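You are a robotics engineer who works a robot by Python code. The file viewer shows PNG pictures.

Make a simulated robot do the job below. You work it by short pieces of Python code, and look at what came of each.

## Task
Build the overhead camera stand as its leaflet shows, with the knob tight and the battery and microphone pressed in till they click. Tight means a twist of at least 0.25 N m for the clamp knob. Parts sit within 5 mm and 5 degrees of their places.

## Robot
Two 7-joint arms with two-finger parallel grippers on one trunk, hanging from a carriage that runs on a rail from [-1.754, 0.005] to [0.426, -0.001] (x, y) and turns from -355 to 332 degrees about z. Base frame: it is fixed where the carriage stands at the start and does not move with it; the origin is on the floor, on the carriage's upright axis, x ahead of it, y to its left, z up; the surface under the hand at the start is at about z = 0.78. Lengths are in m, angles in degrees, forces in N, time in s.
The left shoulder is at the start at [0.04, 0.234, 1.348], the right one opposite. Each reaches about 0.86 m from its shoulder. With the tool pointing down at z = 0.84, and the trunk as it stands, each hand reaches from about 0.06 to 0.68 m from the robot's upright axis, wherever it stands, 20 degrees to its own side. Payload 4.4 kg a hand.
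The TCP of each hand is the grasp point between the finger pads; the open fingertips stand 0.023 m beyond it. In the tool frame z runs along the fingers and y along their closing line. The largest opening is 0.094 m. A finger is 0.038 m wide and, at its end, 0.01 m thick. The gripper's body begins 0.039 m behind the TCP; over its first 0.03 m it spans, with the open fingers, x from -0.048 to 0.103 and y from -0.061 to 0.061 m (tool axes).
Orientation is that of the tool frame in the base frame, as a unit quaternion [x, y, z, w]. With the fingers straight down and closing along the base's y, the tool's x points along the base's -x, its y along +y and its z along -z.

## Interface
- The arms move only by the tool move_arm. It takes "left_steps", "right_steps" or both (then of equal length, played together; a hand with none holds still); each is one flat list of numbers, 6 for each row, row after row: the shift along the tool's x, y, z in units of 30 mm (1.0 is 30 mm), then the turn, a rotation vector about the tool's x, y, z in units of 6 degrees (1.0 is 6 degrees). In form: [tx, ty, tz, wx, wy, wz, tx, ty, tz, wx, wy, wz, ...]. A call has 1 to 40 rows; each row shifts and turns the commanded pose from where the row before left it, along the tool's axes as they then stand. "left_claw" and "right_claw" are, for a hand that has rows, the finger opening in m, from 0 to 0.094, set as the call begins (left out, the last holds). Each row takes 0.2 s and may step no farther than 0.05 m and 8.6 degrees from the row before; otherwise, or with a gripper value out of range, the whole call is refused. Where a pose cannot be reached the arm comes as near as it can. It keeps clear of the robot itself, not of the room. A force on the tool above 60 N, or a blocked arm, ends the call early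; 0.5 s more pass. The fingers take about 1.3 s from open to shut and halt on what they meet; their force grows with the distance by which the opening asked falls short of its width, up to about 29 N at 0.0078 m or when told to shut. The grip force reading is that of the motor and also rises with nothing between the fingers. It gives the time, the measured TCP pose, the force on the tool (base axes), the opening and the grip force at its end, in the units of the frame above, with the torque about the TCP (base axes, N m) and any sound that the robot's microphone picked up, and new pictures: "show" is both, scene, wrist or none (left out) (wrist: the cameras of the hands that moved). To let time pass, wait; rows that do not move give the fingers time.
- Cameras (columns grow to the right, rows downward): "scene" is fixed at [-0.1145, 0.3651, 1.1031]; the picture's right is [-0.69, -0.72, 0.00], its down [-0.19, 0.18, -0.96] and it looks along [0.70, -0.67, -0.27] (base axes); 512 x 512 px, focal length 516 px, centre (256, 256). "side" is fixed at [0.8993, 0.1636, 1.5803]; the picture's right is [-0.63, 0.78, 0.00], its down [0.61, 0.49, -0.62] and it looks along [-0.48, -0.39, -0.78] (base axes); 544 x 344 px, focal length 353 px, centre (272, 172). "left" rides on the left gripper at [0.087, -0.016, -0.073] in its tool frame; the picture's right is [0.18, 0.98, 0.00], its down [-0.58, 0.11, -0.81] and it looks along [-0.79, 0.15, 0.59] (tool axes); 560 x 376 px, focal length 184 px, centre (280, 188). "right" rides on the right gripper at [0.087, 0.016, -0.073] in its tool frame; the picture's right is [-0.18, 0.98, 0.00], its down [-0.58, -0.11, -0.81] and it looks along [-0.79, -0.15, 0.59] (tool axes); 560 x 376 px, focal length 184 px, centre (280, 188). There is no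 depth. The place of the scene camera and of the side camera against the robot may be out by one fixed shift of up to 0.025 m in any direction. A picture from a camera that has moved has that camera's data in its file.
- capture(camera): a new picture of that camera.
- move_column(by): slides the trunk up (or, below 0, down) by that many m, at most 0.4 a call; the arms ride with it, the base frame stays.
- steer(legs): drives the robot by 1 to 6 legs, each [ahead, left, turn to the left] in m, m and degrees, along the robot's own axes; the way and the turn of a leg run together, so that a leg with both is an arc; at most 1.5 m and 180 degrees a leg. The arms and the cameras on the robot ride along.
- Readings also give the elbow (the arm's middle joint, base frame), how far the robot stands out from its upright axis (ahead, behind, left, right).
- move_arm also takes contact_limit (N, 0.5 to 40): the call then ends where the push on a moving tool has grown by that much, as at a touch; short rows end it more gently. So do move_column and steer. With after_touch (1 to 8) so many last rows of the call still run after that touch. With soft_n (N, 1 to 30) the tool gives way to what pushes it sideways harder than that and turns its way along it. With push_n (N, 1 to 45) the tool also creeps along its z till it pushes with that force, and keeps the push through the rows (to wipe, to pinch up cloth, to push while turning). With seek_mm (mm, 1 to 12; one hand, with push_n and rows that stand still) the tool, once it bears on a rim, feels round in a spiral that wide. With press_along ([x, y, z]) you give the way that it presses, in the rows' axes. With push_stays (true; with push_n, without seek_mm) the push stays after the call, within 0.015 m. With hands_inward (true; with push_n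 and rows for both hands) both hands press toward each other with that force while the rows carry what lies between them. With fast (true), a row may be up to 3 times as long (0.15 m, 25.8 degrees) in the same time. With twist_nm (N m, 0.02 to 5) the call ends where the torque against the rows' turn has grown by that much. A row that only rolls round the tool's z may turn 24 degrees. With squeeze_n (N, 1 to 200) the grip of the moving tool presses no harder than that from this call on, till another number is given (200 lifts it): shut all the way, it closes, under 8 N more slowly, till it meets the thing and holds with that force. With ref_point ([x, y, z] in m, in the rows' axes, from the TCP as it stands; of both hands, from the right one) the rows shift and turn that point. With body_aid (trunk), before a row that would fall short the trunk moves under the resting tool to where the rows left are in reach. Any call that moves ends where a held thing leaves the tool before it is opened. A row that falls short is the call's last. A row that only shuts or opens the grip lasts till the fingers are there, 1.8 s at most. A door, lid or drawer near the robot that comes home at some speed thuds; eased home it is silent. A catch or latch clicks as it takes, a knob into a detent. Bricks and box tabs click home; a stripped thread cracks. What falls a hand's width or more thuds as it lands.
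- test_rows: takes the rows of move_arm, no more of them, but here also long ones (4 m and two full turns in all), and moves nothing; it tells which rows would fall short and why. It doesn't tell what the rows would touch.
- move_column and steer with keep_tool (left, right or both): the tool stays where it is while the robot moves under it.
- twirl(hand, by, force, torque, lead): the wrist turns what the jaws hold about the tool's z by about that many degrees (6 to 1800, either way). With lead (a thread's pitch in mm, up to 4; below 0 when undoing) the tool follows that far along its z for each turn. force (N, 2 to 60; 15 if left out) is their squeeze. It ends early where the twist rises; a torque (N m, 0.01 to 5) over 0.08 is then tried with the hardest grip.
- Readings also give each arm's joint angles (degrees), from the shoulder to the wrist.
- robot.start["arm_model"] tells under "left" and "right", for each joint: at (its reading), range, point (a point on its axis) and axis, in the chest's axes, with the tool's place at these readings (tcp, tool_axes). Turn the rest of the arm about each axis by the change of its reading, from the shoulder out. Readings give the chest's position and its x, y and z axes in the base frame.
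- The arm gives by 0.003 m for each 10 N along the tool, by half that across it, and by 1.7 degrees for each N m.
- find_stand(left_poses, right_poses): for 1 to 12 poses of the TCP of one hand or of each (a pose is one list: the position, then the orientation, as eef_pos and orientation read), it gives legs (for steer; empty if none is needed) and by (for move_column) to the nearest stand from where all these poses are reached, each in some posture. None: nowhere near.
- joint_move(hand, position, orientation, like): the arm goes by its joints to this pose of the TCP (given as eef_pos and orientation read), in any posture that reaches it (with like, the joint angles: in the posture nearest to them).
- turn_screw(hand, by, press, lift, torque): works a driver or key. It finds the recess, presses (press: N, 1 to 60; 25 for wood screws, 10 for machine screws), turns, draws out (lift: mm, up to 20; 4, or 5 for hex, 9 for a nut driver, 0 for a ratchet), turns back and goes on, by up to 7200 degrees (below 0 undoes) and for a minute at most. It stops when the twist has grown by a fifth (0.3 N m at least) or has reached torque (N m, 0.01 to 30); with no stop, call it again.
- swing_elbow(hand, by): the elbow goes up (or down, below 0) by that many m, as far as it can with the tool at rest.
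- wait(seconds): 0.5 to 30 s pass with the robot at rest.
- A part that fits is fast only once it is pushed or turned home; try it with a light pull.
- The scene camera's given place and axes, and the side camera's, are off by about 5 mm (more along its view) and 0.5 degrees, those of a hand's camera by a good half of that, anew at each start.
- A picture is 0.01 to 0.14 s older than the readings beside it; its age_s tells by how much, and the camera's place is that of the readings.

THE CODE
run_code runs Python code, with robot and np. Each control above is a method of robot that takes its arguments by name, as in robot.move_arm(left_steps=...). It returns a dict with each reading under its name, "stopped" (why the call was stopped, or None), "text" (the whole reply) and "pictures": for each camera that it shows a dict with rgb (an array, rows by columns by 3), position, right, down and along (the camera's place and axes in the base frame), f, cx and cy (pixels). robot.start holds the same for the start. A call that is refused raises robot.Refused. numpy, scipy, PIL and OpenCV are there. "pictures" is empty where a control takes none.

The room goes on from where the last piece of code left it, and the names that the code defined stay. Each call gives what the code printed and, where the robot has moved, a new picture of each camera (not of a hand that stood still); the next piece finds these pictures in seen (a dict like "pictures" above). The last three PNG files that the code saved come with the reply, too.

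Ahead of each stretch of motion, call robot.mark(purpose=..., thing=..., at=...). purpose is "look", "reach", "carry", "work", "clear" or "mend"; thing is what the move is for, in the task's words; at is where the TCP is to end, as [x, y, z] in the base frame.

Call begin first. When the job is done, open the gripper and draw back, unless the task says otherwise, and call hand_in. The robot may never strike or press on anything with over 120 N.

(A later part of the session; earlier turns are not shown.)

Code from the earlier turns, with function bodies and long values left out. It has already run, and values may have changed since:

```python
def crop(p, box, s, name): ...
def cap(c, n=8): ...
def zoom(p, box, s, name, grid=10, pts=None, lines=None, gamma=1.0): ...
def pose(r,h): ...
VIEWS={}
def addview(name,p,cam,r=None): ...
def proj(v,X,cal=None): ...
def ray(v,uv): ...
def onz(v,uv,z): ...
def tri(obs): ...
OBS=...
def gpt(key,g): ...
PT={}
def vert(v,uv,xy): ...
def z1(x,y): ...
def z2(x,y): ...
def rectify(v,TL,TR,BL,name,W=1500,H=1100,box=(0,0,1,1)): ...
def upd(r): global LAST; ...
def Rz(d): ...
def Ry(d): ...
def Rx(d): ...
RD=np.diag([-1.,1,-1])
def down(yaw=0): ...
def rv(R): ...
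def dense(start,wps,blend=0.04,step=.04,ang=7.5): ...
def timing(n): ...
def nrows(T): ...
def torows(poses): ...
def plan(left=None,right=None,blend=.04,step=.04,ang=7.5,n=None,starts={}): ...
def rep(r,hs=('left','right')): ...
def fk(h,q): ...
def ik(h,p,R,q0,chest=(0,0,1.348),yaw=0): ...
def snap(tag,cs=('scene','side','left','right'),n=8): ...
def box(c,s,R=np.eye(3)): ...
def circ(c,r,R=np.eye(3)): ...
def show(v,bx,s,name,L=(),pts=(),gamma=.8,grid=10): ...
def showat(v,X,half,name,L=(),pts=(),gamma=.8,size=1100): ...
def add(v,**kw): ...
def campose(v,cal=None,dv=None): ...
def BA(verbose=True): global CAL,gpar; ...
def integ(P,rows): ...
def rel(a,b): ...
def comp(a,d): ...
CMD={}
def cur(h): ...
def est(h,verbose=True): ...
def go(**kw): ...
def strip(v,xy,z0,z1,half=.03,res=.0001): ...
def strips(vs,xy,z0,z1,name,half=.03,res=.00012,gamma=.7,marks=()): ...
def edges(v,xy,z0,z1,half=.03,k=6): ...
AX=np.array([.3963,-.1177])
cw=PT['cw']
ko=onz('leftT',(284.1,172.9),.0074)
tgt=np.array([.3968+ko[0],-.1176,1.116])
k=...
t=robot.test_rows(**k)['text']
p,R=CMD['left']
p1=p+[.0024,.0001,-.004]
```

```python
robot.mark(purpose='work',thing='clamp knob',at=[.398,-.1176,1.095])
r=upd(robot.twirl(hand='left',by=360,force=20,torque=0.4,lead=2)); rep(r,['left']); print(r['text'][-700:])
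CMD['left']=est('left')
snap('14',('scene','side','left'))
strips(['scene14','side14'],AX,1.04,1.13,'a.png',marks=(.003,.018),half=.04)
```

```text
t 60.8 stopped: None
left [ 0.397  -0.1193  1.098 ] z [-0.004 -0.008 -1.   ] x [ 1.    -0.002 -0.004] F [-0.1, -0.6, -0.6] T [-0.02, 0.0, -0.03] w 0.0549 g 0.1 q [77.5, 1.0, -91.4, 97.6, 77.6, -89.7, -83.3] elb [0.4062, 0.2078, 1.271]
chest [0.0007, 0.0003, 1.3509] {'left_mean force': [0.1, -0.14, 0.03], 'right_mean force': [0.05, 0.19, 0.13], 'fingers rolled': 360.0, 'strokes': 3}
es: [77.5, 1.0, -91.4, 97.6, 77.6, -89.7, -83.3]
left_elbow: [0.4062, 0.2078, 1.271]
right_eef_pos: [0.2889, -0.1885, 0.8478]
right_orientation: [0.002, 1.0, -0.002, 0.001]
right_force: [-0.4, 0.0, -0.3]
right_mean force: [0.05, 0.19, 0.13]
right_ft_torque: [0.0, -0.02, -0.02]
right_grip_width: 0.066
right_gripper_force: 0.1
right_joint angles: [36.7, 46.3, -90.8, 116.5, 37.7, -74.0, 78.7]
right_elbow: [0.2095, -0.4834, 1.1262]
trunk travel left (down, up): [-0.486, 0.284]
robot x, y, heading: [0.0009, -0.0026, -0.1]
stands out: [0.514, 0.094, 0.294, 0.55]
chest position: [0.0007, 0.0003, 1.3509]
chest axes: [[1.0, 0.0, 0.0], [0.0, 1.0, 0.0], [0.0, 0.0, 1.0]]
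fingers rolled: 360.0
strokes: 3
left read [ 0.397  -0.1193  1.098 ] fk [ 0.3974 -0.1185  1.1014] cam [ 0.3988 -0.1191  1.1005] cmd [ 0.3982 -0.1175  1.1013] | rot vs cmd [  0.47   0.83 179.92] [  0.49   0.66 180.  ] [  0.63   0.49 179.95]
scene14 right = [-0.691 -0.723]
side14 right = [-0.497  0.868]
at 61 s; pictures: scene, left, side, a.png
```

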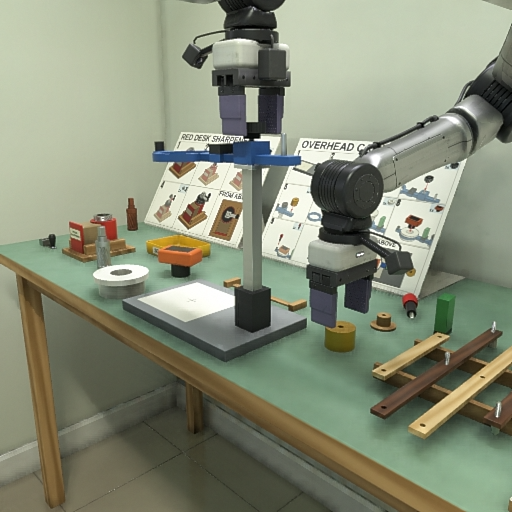

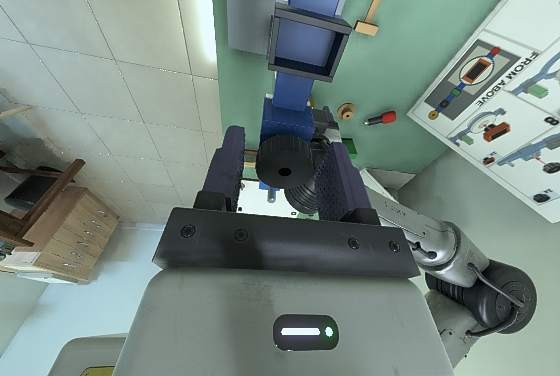

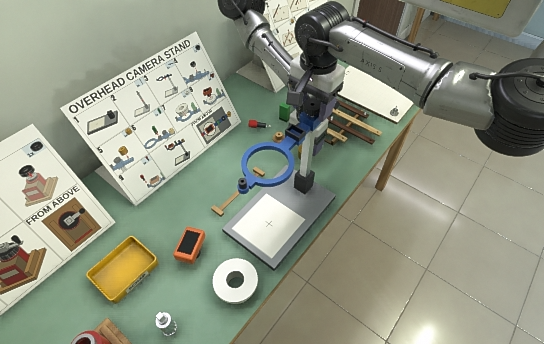

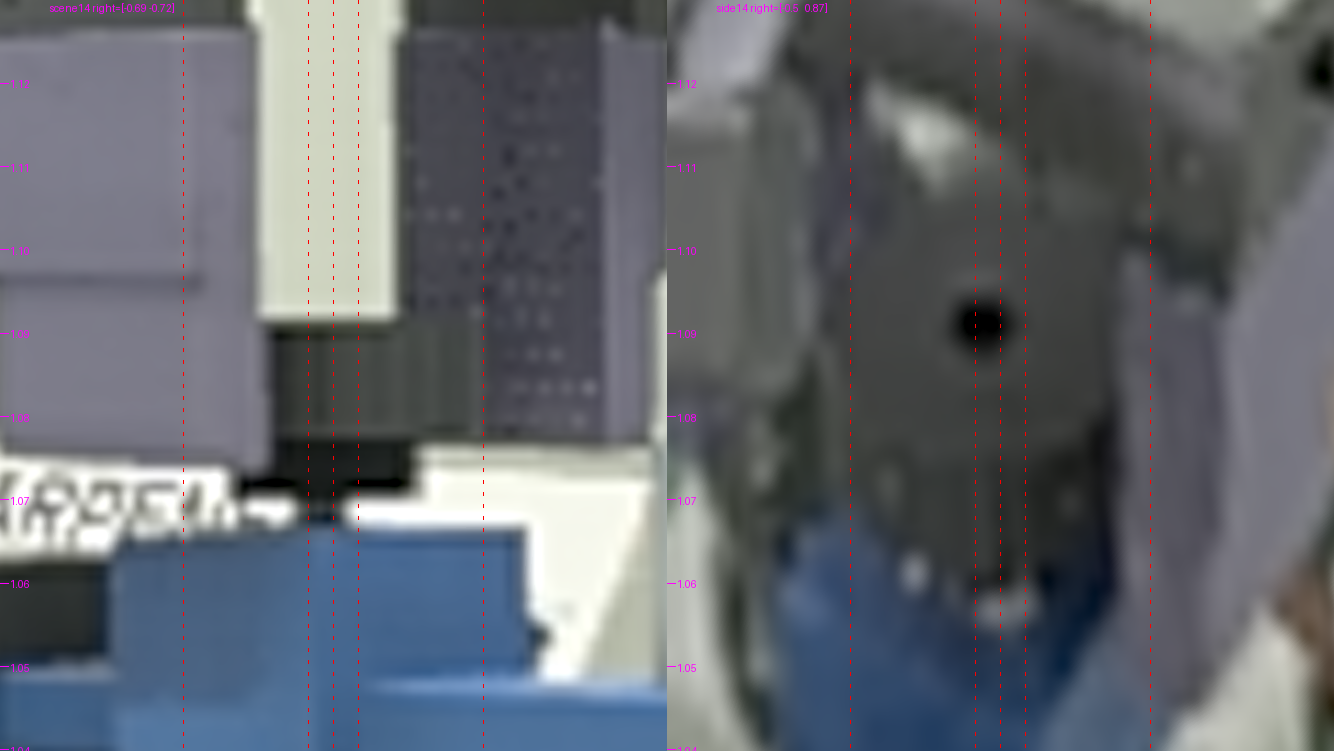

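```python
r=upd(robot.twirl(hand='left',by=1800,force=20,torque=0.4,lead=1.0)); rep(r,['left']); print(r['text'][-400:])
CMD['left']=est('left')
snap('15',('scene','side','left'))
strips(['scene15','side15'],AX,1.04,1.13,'a.png',marks=(.003,.018),half=.04)
show('side15',(215,140,345,280),8,'b.png',pts=[PT[n] for n in['bA','bB','bC','bD','pA','pB','pC','pD']])
```

```text
t 113.7 stopped: the twist at the wrist rose to the torque asked for
left [ 0.396  -0.1198  1.0964] z [-0.003 -0.007 -1.   ] x [ 0.932  0.362 -0.005] F [0.4, 0.3, 0.5] T [-0.01, -0.01, 0.01] w 0.0545 g 0.2 q [69.5, 0.7, -83.8, 97.8, 70.4, -97.7, -64.2] elb [0.3907, 0.2078, 1.2229]
chest [0.0007, 0.0003, 1.3509] {'left_mean force': [0.14, -0.02, 0.21], 'right_mean force': [0.38, -0.06, 0.04], 'fingers rolled': 1101.0, 'strokes': 8}
-90.8, 116.5, 37.7, -74.0, 78.7]
right_elbow: [0.2095, -0.4834, 1.1262]
trunk travel left (down, up): [-0.487, 0.283]
robot x, y, heading: [0.0009, -0.0026, -0.1]
stands out: [0.5, 0.094, 0.294, 0.55]
chest position: [0.0007, 0.0003, 1.3509]
chest axes: [[1.0, 0.0, 0.0], [0.0, 1.0, 0.0], [0.0, 0.0, 1.0]]
fingers rolled: 1101.0
strokes: 8
stopped: the twist at the wrist rose to the torque asked for
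left read [ 0.396  -0.1198  1.0964] fk [ 0.3956 -0.1189  1.0979] cam [ 0.3985 -0.1173  1.0962] cmd [ 0.3977 -0.119   1.1   ] | rot vs cmd [ 0.05  0.03 21.28] [-0.12  0.05 21.33] [ 0.03  0.03 21.31]
scene15 right = [-0.691 -0.723]
side15 right = [-0.497  0.868]
at 114 s; pictures: scene, left, side, a.png, b.png
```

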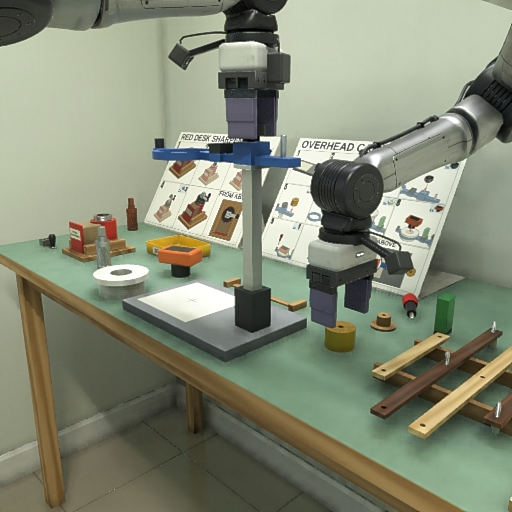

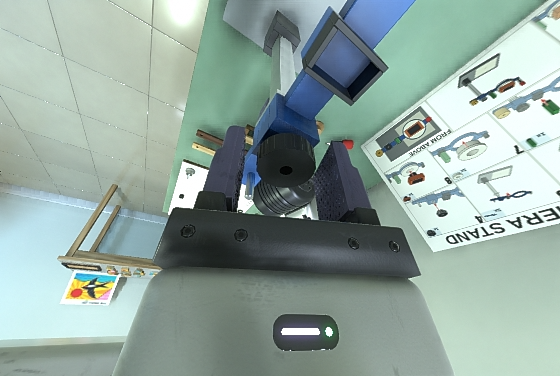

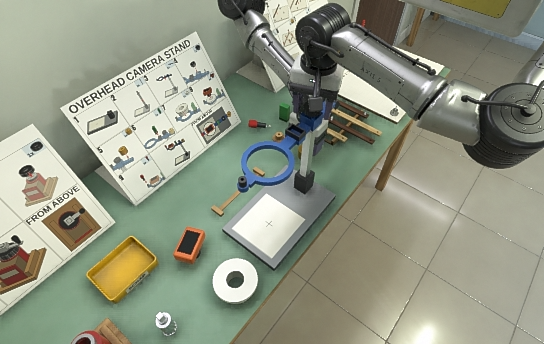

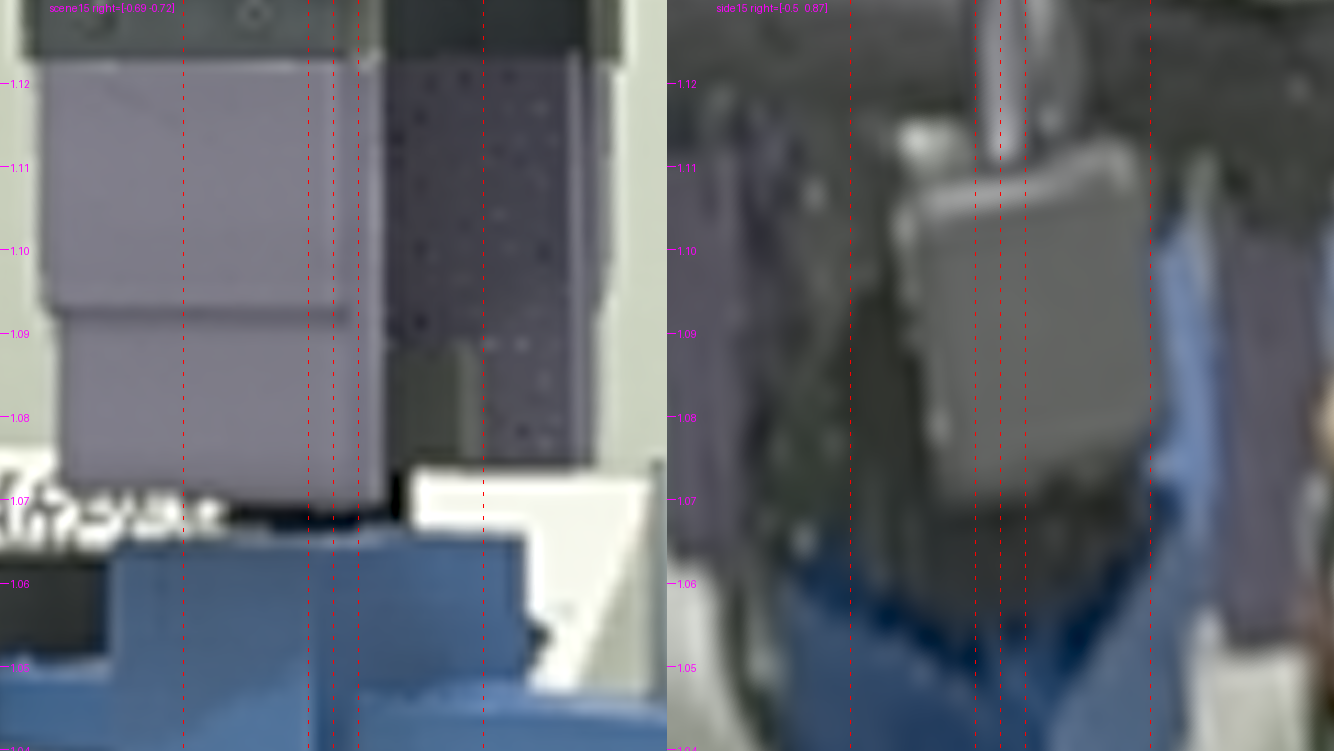

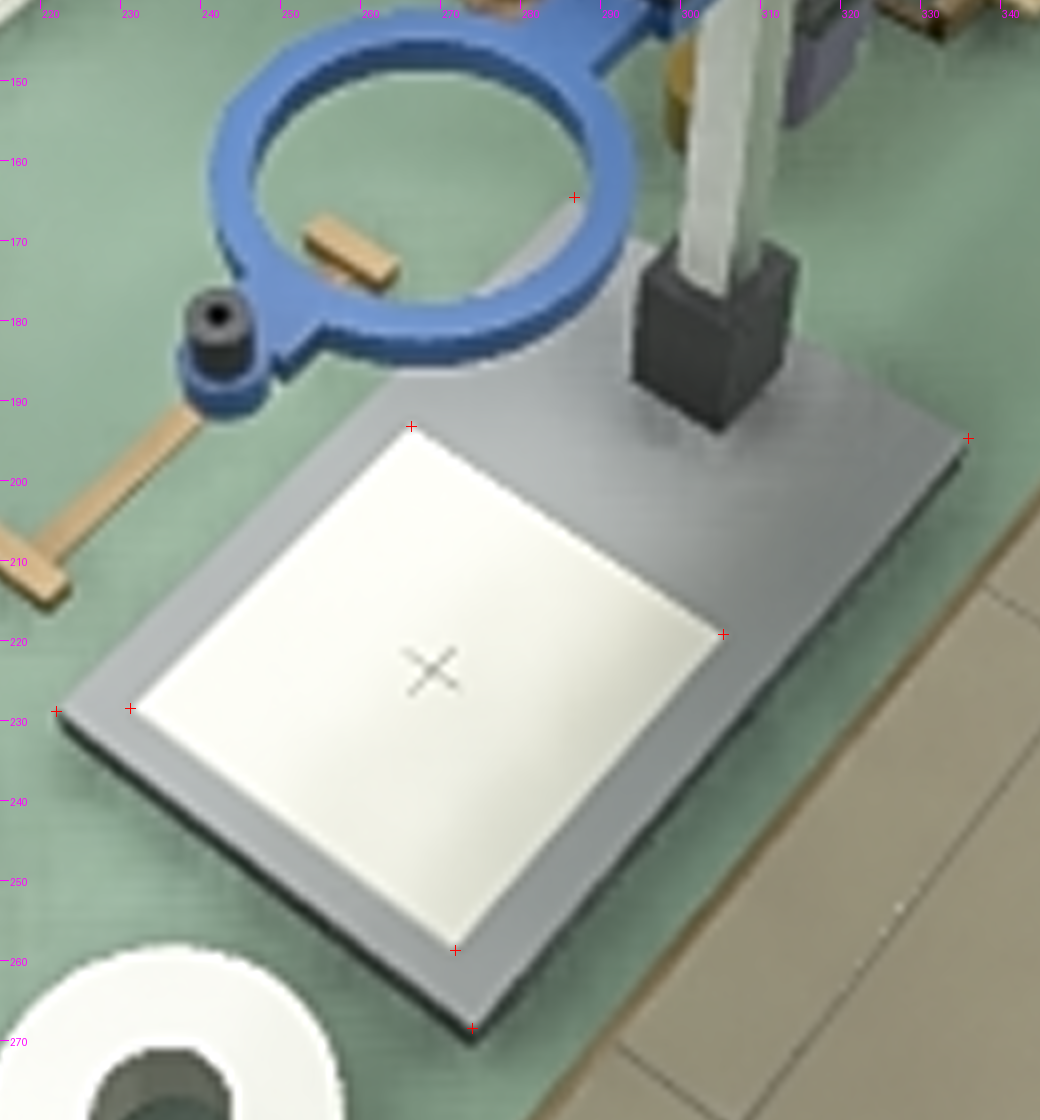

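```python
p,R=CMD['left']
k=plan(left=[((p[0],p[1],1.135),down(-156)),((.45,-.02,1.135),down(-100)),((.53,.05,1.06),down(-40)),((.54,.04,.94),down(0))],right=[((.2875,-.1873,.808),RD)],ang=8.3)
t=robot.test_rows(**k)['text']; print(t)
if 'every row is in reach' in t:
    robot.mark(purpose='reach',thing='counterweight',at=[.2875,-.1873,.808])
    r=go(**k)
    r=go(right_steps=[0]*6,right_claw=0.0)
    snap('16')
    AXp=(.339,-.118)
    strips(['scene16','side16'],(.37,-.118),1.02,1.11,'a.png',half=.06,res=.00016)
    show('right16',(200,100,360,230),8,'b.png',L=circ(cw,.022),pts=[cw],gamma=.6)
```

```text
every row is in reach
t 118.6 stopped: None
left [0.5397 0.0398 0.9396] z [ 0.002  0.002 -1.   ] x [-1.    -0.006 -0.002] F [0.5, 1.4, 0.0] T [-0.02, -0.02, -0.01] w 0.0545 g 0.1 q [54.2, 14.7, -74.8, 75.9, 55.4, -86.0, 58.0] elb [0.3455, 0.2989, 1.1395]
right [ 0.2892 -0.1881  0.8068] z [ 0.002 -0.004 -1.   ] x [-1.     0.004 -0.002] F [0.1, 0.0, 0.1] T [0.02, -0.02, 0.01] w 0.066 g 0.0 q [34.1, 43.7, -91.5, 109.2, 35.5, -69.3, 77.0] elb [0.2051, -0.4723, 1.1074]
chest [0.0006, 0.0003, 1.3512] {"left joints allow a turn about the tool's z of": [240.0, -150.0], "right joints allow a turn about the tool's z of": [170.0, -290.0]}
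left read [0.5397 0.0398 0.9396] fk [0.5392 0.0406 0.9396] cam [0.5384 0.0413 0.938 ] cmd [0.54 0.04 0.94] | rot vs cmd [ 0.11 -0.11  0.34] [ 0.06 -0.02  0.27] [-0.08 -0.17  0.17]
right read [ 0.2892 -0.1881  0.8068] fk [ 0.2882 -0.1881  0.8075] cam [ 0.2893 -0.1877  0.8062] cmd [ 0.2875 -0.1873  0.808 ] | rot vs cmd [-0.23 -0.11 -0.23] [-0.26 -0.15 -0.03] [-0.38 -0.17 -0.18]
t 119.9 stopped: None
right [ 0.2896 -0.1879  0.8069] z [ 0.002 -0.002 -1.   ] x [-1.     0.002 -0.002] F [-0.7, 0.2, -0.6] T [-0.02, 0.04, -0.04] w 0.0417 g 29.3 q [34.1, 43.8, -91.4, 109.2, 35.6, -69.2, 77.0] elb [0.2051, -0.4723, 1.1074]
chest [0.0007, 0.0003, 1.3512] {'left_mean force': [-0.16, -0.17, -0.15], 'right_mean force': [0.15, -0.08, 0.32], "right joints allow a turn about the tool's z of": [170.0, -290.0]}
right read [ 0.2896 -0.1879  0.8069] fk [ 0.2889 -0.1887  0.8078] cam [ 0.2896 -0.1874  0.8063] cmd [ 0.2875 -0.1873  0.808 ] | rot vs cmd [-0.11 -0.11 -0.11] [-0.18 -0.16 -0.18] [-0.27 -0.17 -0.17]
scene16 right = [-0.709 -0.705]
side16 right = [-0.479  0.878]
at 120 s; pictures: scene, right, left, side, a.png, b.png
```

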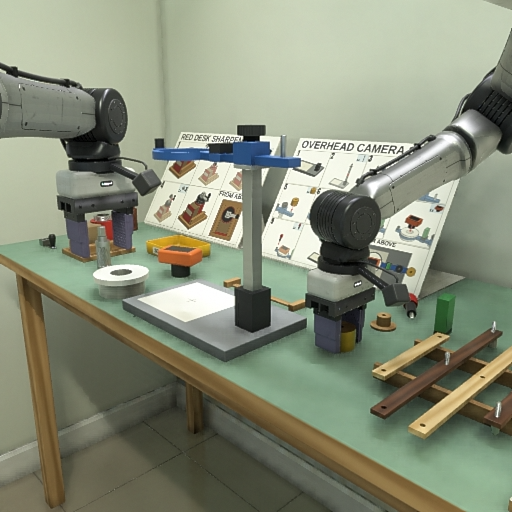

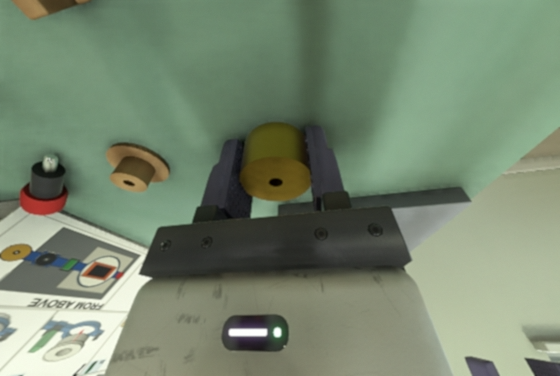

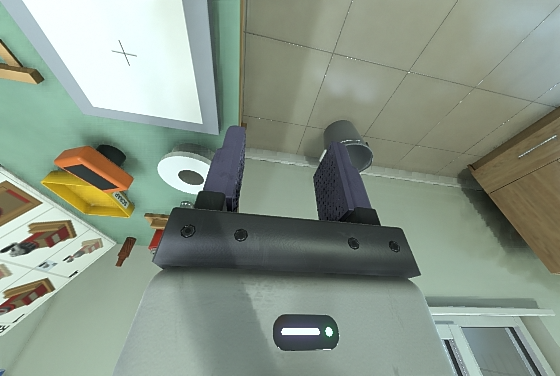

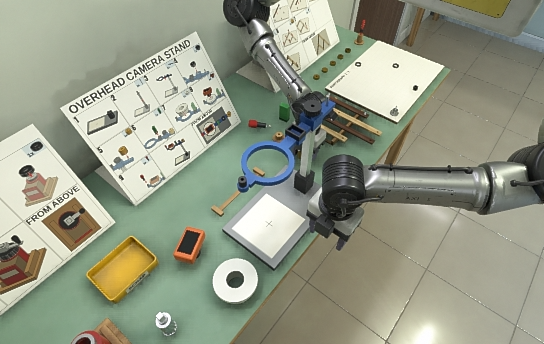

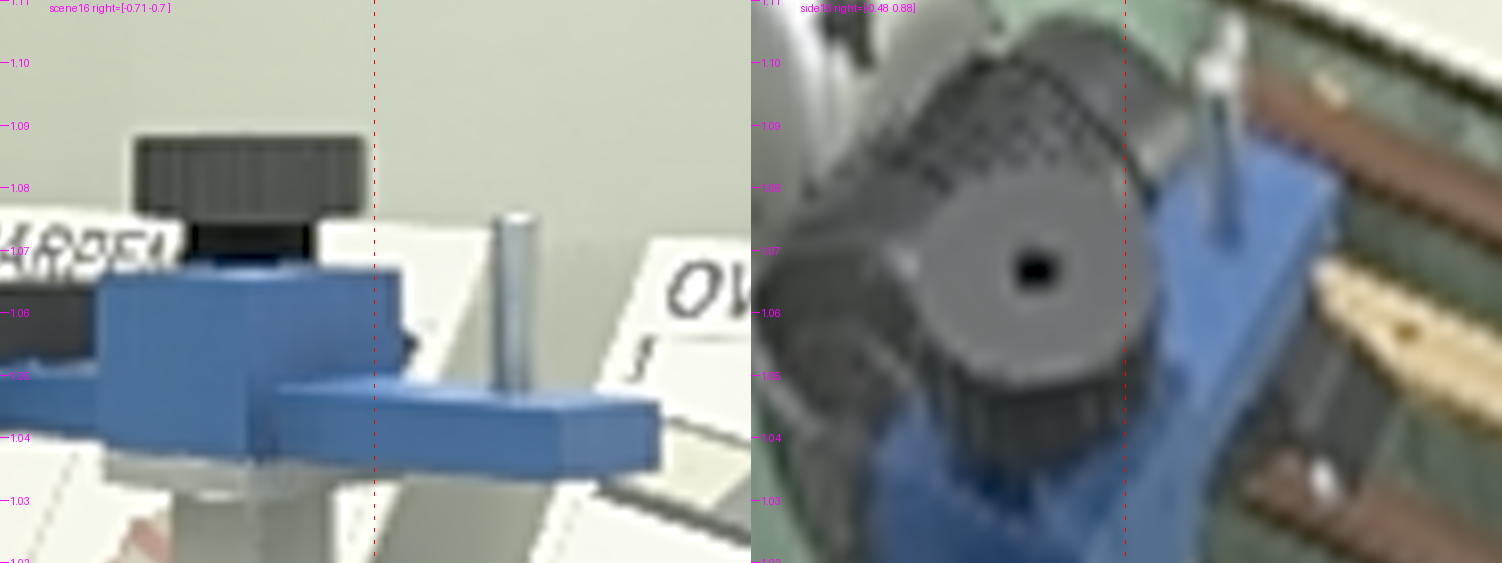

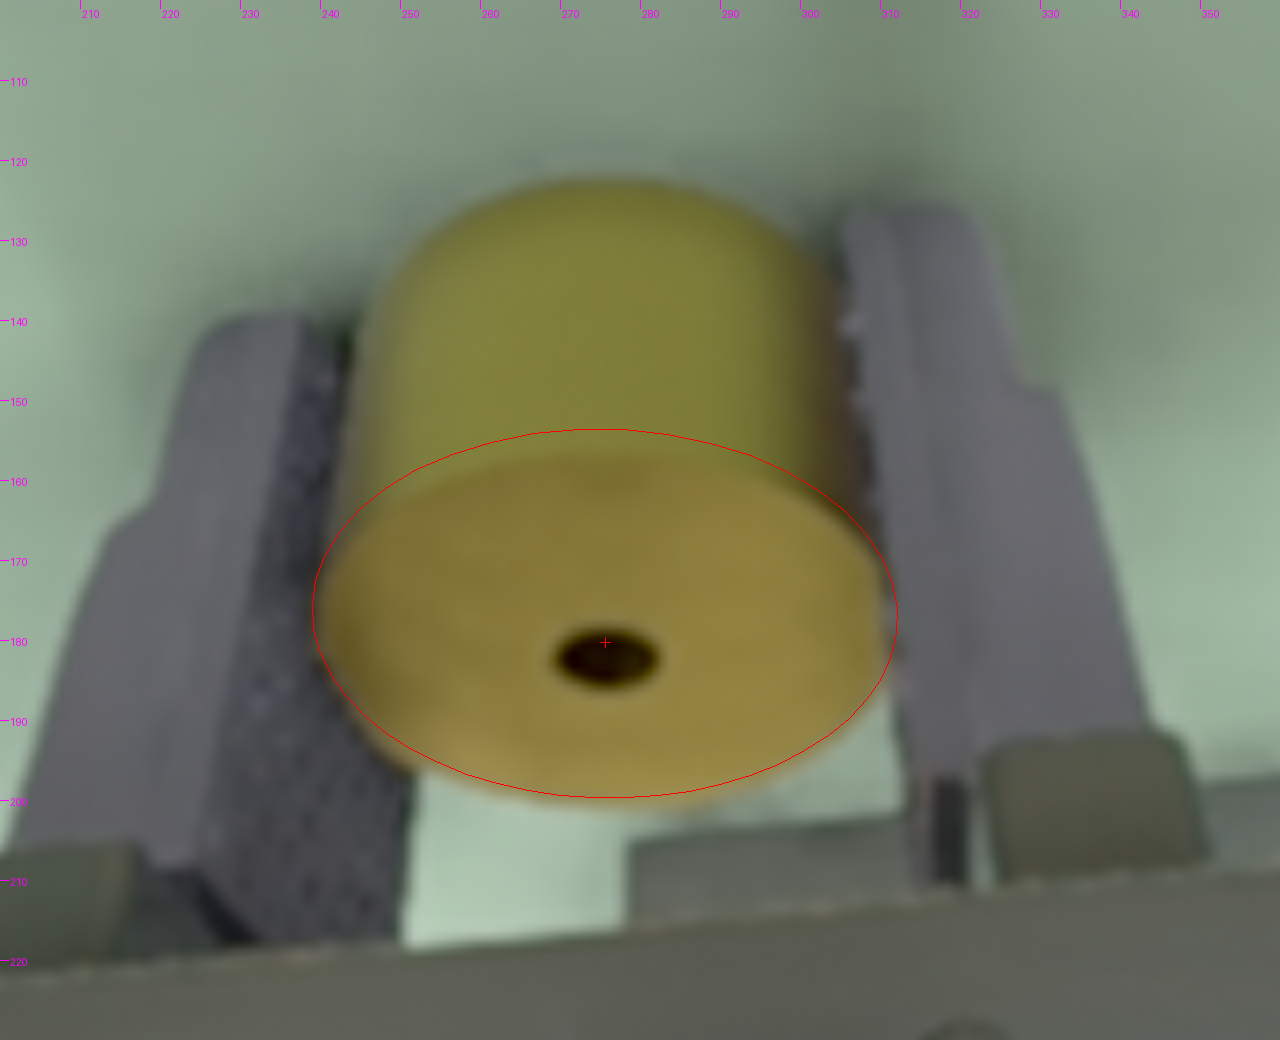

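```python
def sp(v,xy,a,z):
    c,_=campose(VIEWS[v]); d=np.array([xy[0]-c[0],xy[1]-c[1],0]); d/=np.linalg.norm(d); n=np.array([d[1],-d[0],0]); return proj(v,np.array([xy[0],xy[1],z])+a*n)
pin,e=tri(dict(scene16=sp('scene16',(.37,-.118),.0222,1.0755),side16=sp('side16',(.37,-.118),.0150,1.0985))); print('pin',pin,e)
print('knob',tri(dict(scene16=sp('scene16',(.37,-.118),-.0201,1.088),side16=sp('side16',(.37,-.118),-.0145,1.0668))))
print('cw in hand',onz('rightT',(275.8,182.3),-.0025))
c=CMD['right'][0]
k=plan(right=[((c[0],c[1],.85),RD),((.29,-.255,.93),RD),((.31,-.24,1.127),RD),((pin[0],pin[1],1.127),RD),((pin[0],pin[1],1.109),RD)],blend=.035)
t=robot.test_rows(**k)['text']; print(t)
if 'every row is in reach' in t:
    robot.mark(purpose='carry',thing='counterweight',at=[pin[0],pin[1],1.076])
    r=go(**k)
    snap('17',('scene','side','right'))
    strips(['scene17','side17','right17'],pin,1.02,1.13,'a.png',marks=(.003,.021),half=.03)
    show('right17',(200,60,360,230),7,'b.png',L=circ(pin,.003)+circ(pin-[0,0,.028],.003),gamma=.6)
```

```text
pin [ 0.3388 -0.1171  1.0765] [ 0.  -0.   0.   0.1]
knob (array([ 0.3988, -0.1179,  1.0877]), array([ 0.2, -0.2,  0. ,  0.3]))
cw in hand [ 0.0007 -0.0003 -0.0025]
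every row is in reach
t 123.2 stopped: None
right [ 0.3372 -0.1177  1.1066] z [ 0.002 -0.002 -1.   ] x [-1.     0.004 -0.002] F [-0.2, -0.4, -3.1] T [0.04, 0.0, 0.03] w 0.0417 g 28.9 q [67.1, 38.4, -81.7, 134.7, 72.7, -98.1, 93.9] elb [0.33, -0.4421, 1.2338]
chest [0.0005, 0.0004, 1.3509] {"right joints allow a turn about the tool's z of": [80.0, -270.0]}
right read [ 0.3372 -0.1177  1.1066] fk [ 0.3385 -0.118   1.1082] cam [ 0.3396 -0.1185  1.1073] cmd [ 0.3388 -0.1171  1.109 ] | rot vs cmd [-0.11 -0.11 -0.23] [-0.09 -0.18 -0.14] [-0.26 -0.22 -0.21]
scene17 right = [-0.732 -0.682]
side17 right = [-0.457  0.89 ]
right17 right = [-0.203 -0.979]
at 123 s; pictures: scene, right, side, a.png, b.png
```

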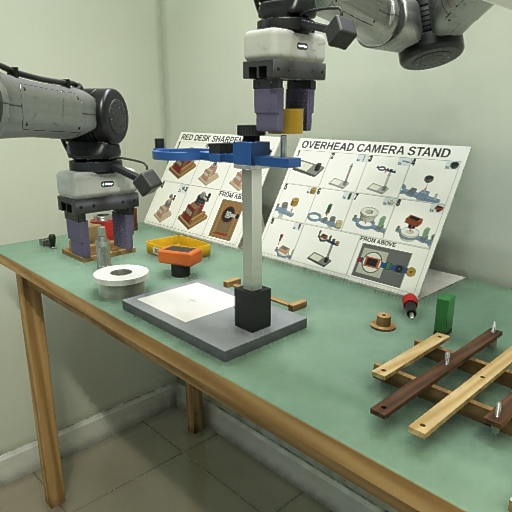

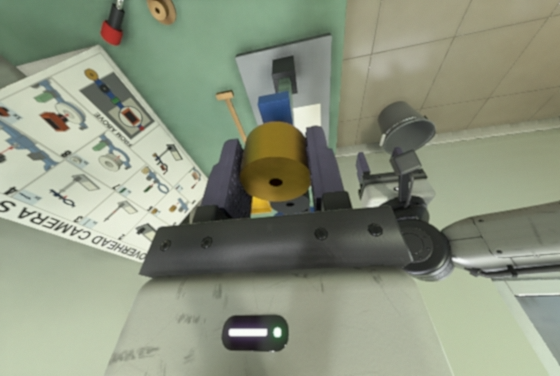

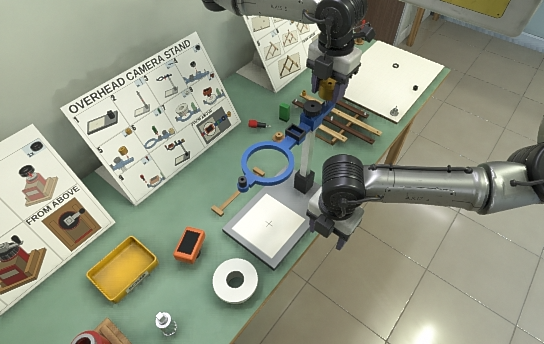

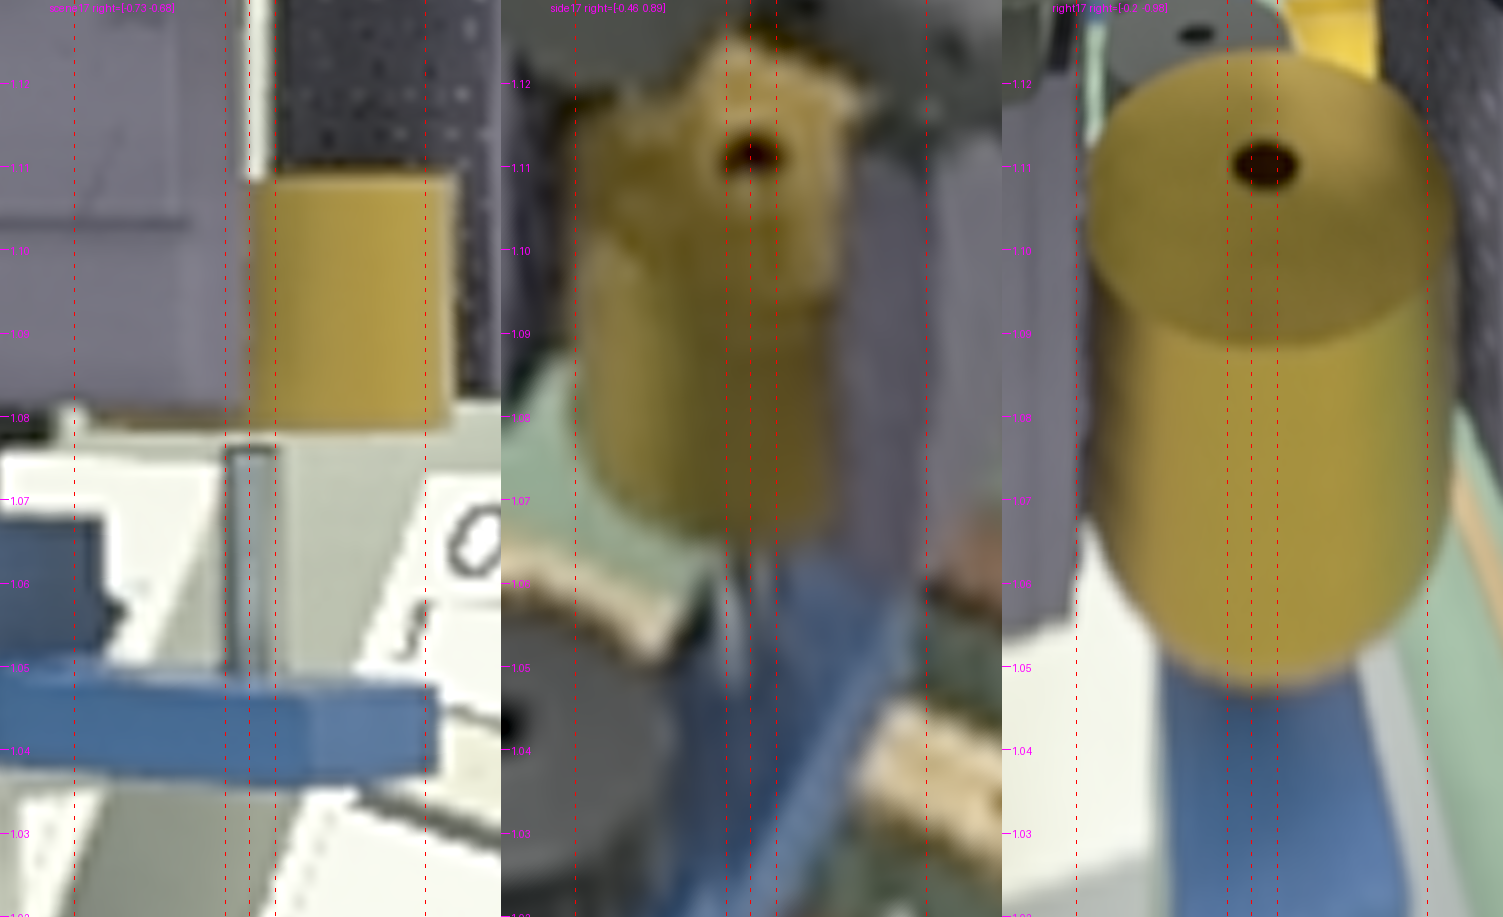

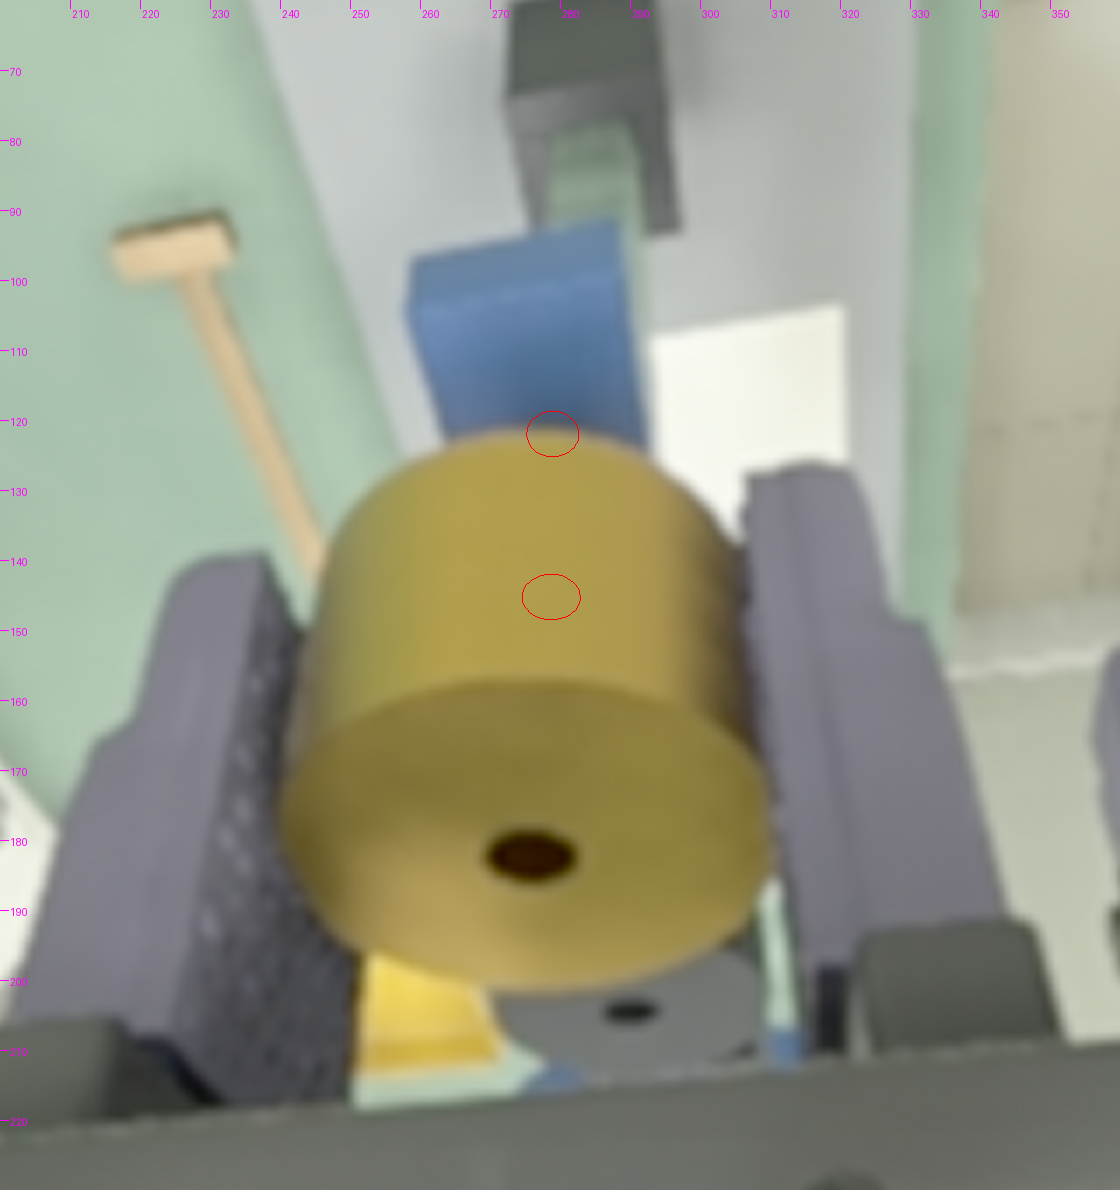

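```python
p,R=CMD['right']; p1=p+[.0021,.0009,0]
r=go(**plan(right=[(p1,R),(p1+[0,0,-.034],R)],step=.004,blend=.0005),contact_limit=5)
snap('18',('scene','side','right'))
strips(['scene18','side18','right18'],pin,1.02,1.13,'a.png',marks=(.003,.022),half=.03)
```

```text
t 125.8 stopped: stopped in row 11 (right hand): the force on the tool changed by as much as was asked; the commanded pose now lies on the row's line, as far along as the tool got
right [ 0.3399 -0.1166  1.0765] z [-0.    -0.004 -1.   ] x [-1.     0.002 -0.   ] F [0.1, 0.0, -2.4] T [0.02, -0.01, 0.03] w 0.0416 g 28.9 q [64.1, 38.3, -83.9, 132.6, 68.1, -96.2, 92.3] elb [0.3231, -0.4438, 1.2146]
chest [0.0006, 0.0003, 1.3509] {"right joints allow a turn about the tool's z of": [90.0, -270.0], 'stopped in row 11 (right hand)': "the force on the tool changed by as much as was asked; the commanded pose now lies on the row's line, as far along as the tool got"}
right read [ 0.3399 -0.1166  1.0765] fk [ 0.3406 -0.1169  1.0782] cam [ 0.3406 -0.1157  1.0779] cmd [ 0.3409 -0.1162  1.075 ] | rot vs cmd [-0.23  0.   -0.11] [-0.21 -0.07 -0.26] [-0.19 -0.11 -0.17]
scene18 right = [-0.732 -0.682]
side18 right = [-0.457  0.89 ]
right18 right = [-0.234 -0.972]
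at 126 s; pictures: scene, right, side, a.png
```

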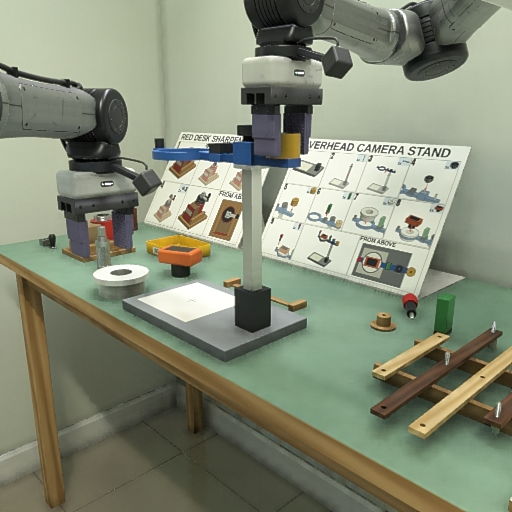

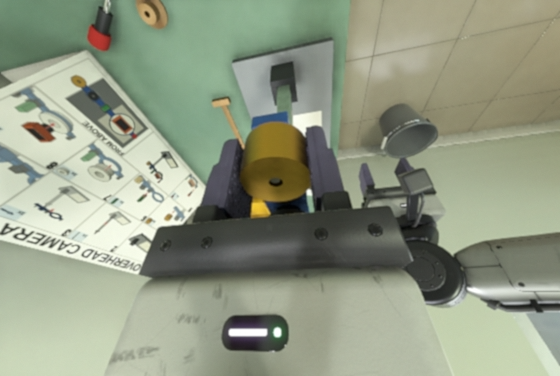

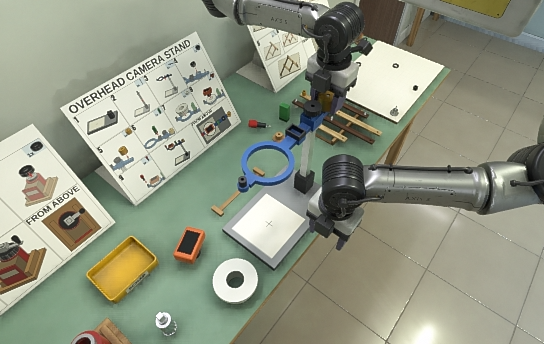

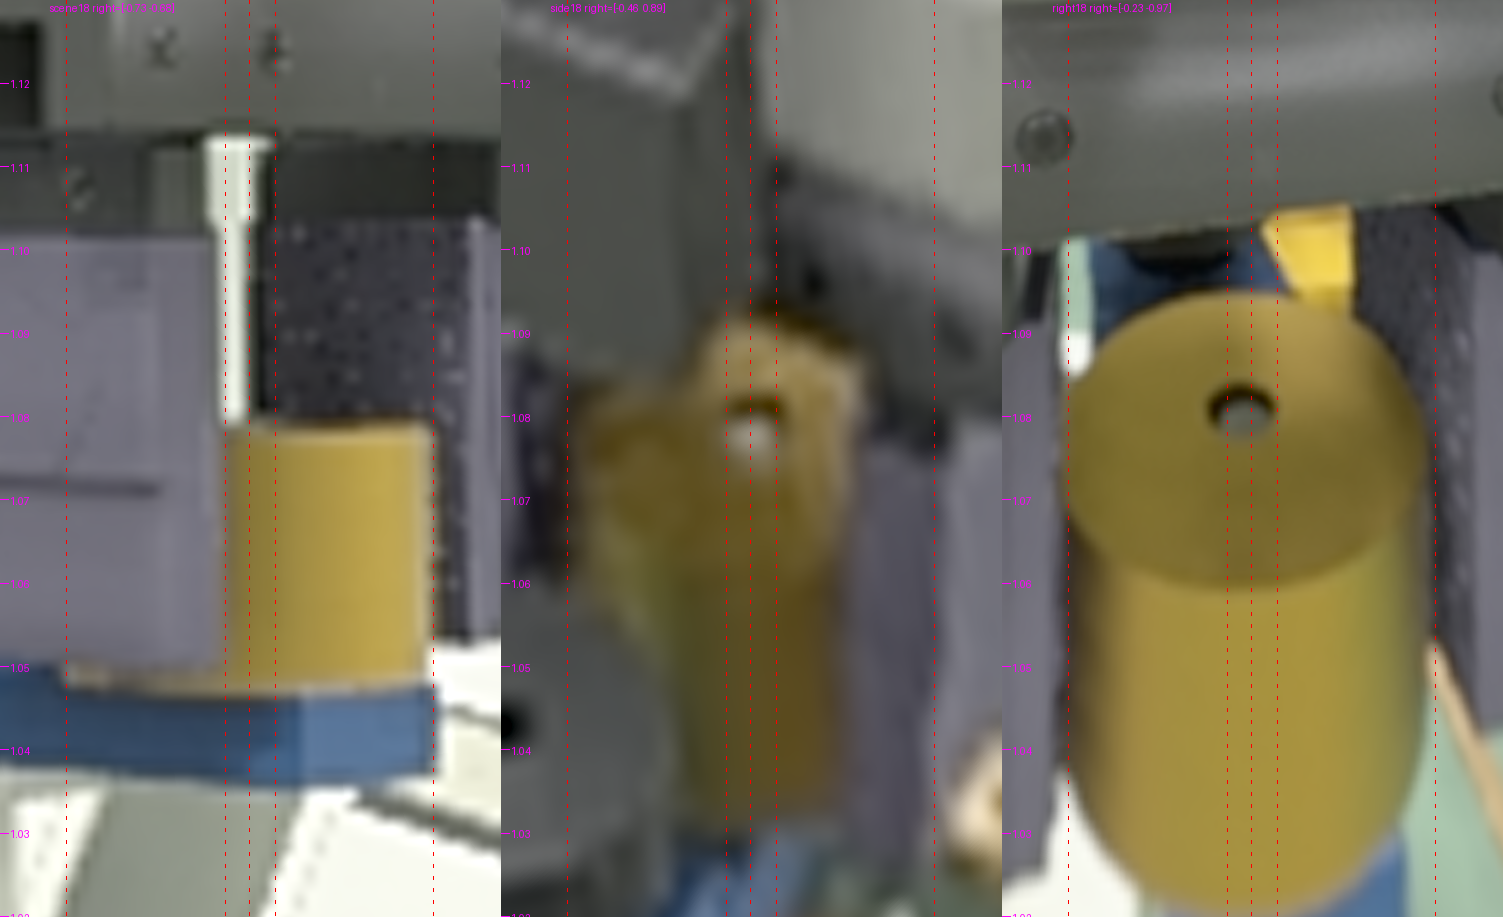

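```python
for n,(a,b) in dict(btC=((850,335),(1050,300)),btB=((1058,382),(1103,240)),btA=((1188,282),(932,158)),btD=((985,228),(865,228))).items():
    OBS[n]=dict(scene0=z1(*a),side0=z2(*b)); PT[n]=tri(OBS[n])[0]; print(n,PT[n])
bt=np.mean([PT['bt'+c] for c in 'ABCD'],0); print(bt,'dark slat',onz('side0',(292,102),.805),onz('side0',(301,118),.805))
p,R=CMD['right']
robot.mark(purpose='clear',thing='counterweight',at=[.32,-.18,1.12])
r=go(right_steps=[0]*6,right_claw=0.056)
k=plan(right=[((p[0],p[1],1.125),RD),((.29,-.25,1.10),down(2)),((bt[0],bt[1],.93),down(6)),((bt[0],bt[1],.875),down(6))],blend=.02)
t=robot.test_rows(**k)['text']; print(t)
if 'every row is in reach' in t:
    robot.mark(purpose='reach',thing='battery',at=[bt[0],bt[1],.826])
    r=go(**k)
    snap('19',('scene','side','right'))
    show('right19',(130,0,430,230),5,'a.png',pts=list(PT.values()),gamma=.7)
    showat('side19',(.457,-.118,1.06),25,'b.png',gamma=.6)
    showat('scene19',(.43,-.118,1.06),45,'c.png',gamma=.6)
```

```text
btC [ 0.2087 -0.3155  0.8394]
btB [ 0.1923 -0.3184  0.8389]
btA [ 0.1951 -0.3472  0.8396]
btD [ 0.2125 -0.346   0.84  ]
[ 0.2022 -0.3318  0.8395] dark slat [ 0.141  -0.3471  0.805 ] [ 0.1851 -0.2785  0.805 ]
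t 126.6 stopped: None
right [ 0.3426 -0.1163  1.0762] z [-0.    -0.004 -1.   ] x [-1.     0.004 -0.   ] F [0.7, -0.5, 0.0] T [-0.01, 0.02, -0.01] w 0.056 g 0.0 q [64.2, 38.2, -83.9, 132.4, 68.1, -96.1, 92.1] elb [0.3234, -0.4406, 1.2143]
chest [0.0006, 0.0003, 1.3509] {'left_mean force': [-0.11, -0.02, -0.26], 'right_mean force': [-0.45, 0.03, -0.87], "right joints allow a turn about the tool's z of": [90.0, -270.0]}
right read [ 0.3426 -0.1163  1.0762] fk [ 0.3419 -0.1162  1.0784] cam [ 0.3426 -0.1155  1.0764] cmd [ 0.3404 -0.1164  1.0775] | rot vs cmd [-0.02  0.06 -0.05] [ 0.07 -0.09  0.03] [ 0.01 -0.07  0.02]
right hand would fall short: row 5, 6, 7 (row 5: joint 4 at its end (1 is at the shoulder); short by 0.013 m and 0.0 degrees; another posture of the arm reaches the last pose; with body_aid the robot looks for a place from which the rows are in reach)
at 127 s; pictures: scene, right, side
```

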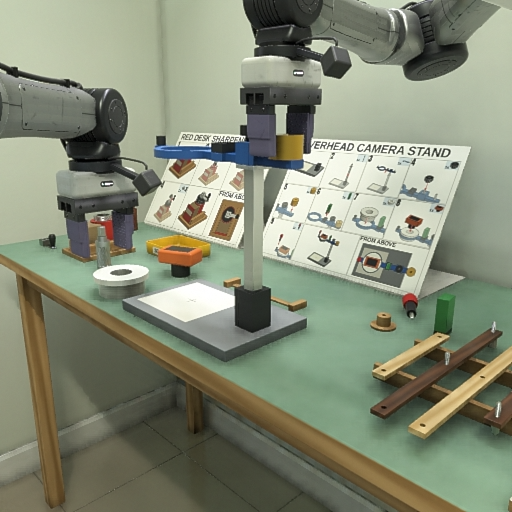

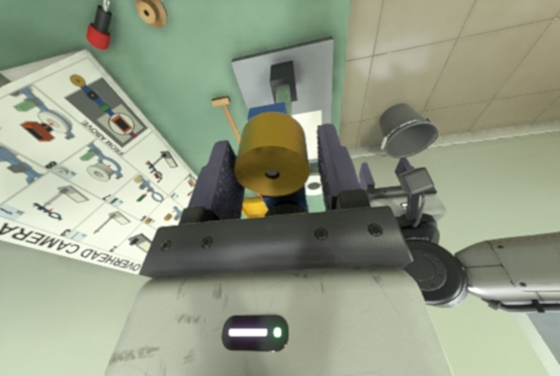

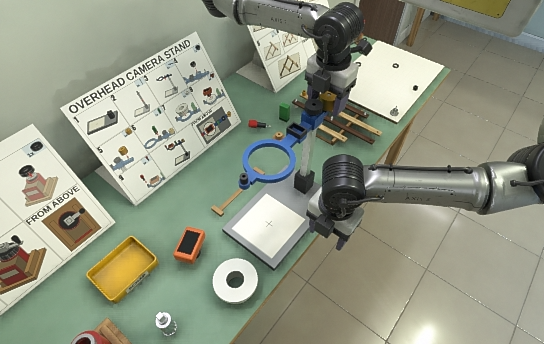

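```python
k=plan(right=[((p[0],p[1],1.122),RD),((.335,-.225,1.115),down(1)),((.31,-.28,1.03),down(3)),((bt[0],bt[1],.92),down(6)),((bt[0],bt[1],.875),down(6))],blend=.02)
t=robot.test_rows(**k)['text']; print(t)
if 'every row is in reach' in t:
    robot.mark(purpose='reach',thing='battery',at=[bt[0],bt[1],.826])
    r=go(**k)
    snap('19',('scene','side','right'))
    show('right19',(130,0,430,230),5,'a.png',pts=list(PT.values()),gamma=.7)
    showat('side19',(.457,-.118,1.06),25,'b.png',gamma=.6)
    showat('scene19',(.43,-.118,1.06),45,'c.png',gamma=.6)
```

```text
every row is in reach
t 129.9 stopped: None
right [ 0.2034 -0.3318  0.8736] z [ 0.  0. -1.] x [-0.995 -0.102 -0.   ] F [-0.4, -0.1, 0.4] T [-0.02, 0.0, -0.04] w 0.056 g 0.2 q [33.8, 72.4, -97.2, 127.6, 32.1, -58.3, 68.4] elb [0.1153, -0.5808, 1.2312]
chest [0.0007, 0.0003, 1.351] {"right joints allow a turn about the tool's z of": [110.0, -260.0]}
right read [ 0.2034 -0.3318  0.8736] fk [ 0.2039 -0.3331  0.8757] cam [ 0.2051 -0.3324  0.8741] cmd [ 0.2022 -0.3318  0.875 ] | rot vs cmd [ 0.    0.   -0.16] [ 0.06 -0.03 -0.18] [ 0.12 -0.01 -0.09]
b.png side19 origin (271, 106) scale 22
c.png scene19 origin (191, 100) scale 12
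at 130 s; pictures: scene, right, side, a.png, b.png, c.png
```

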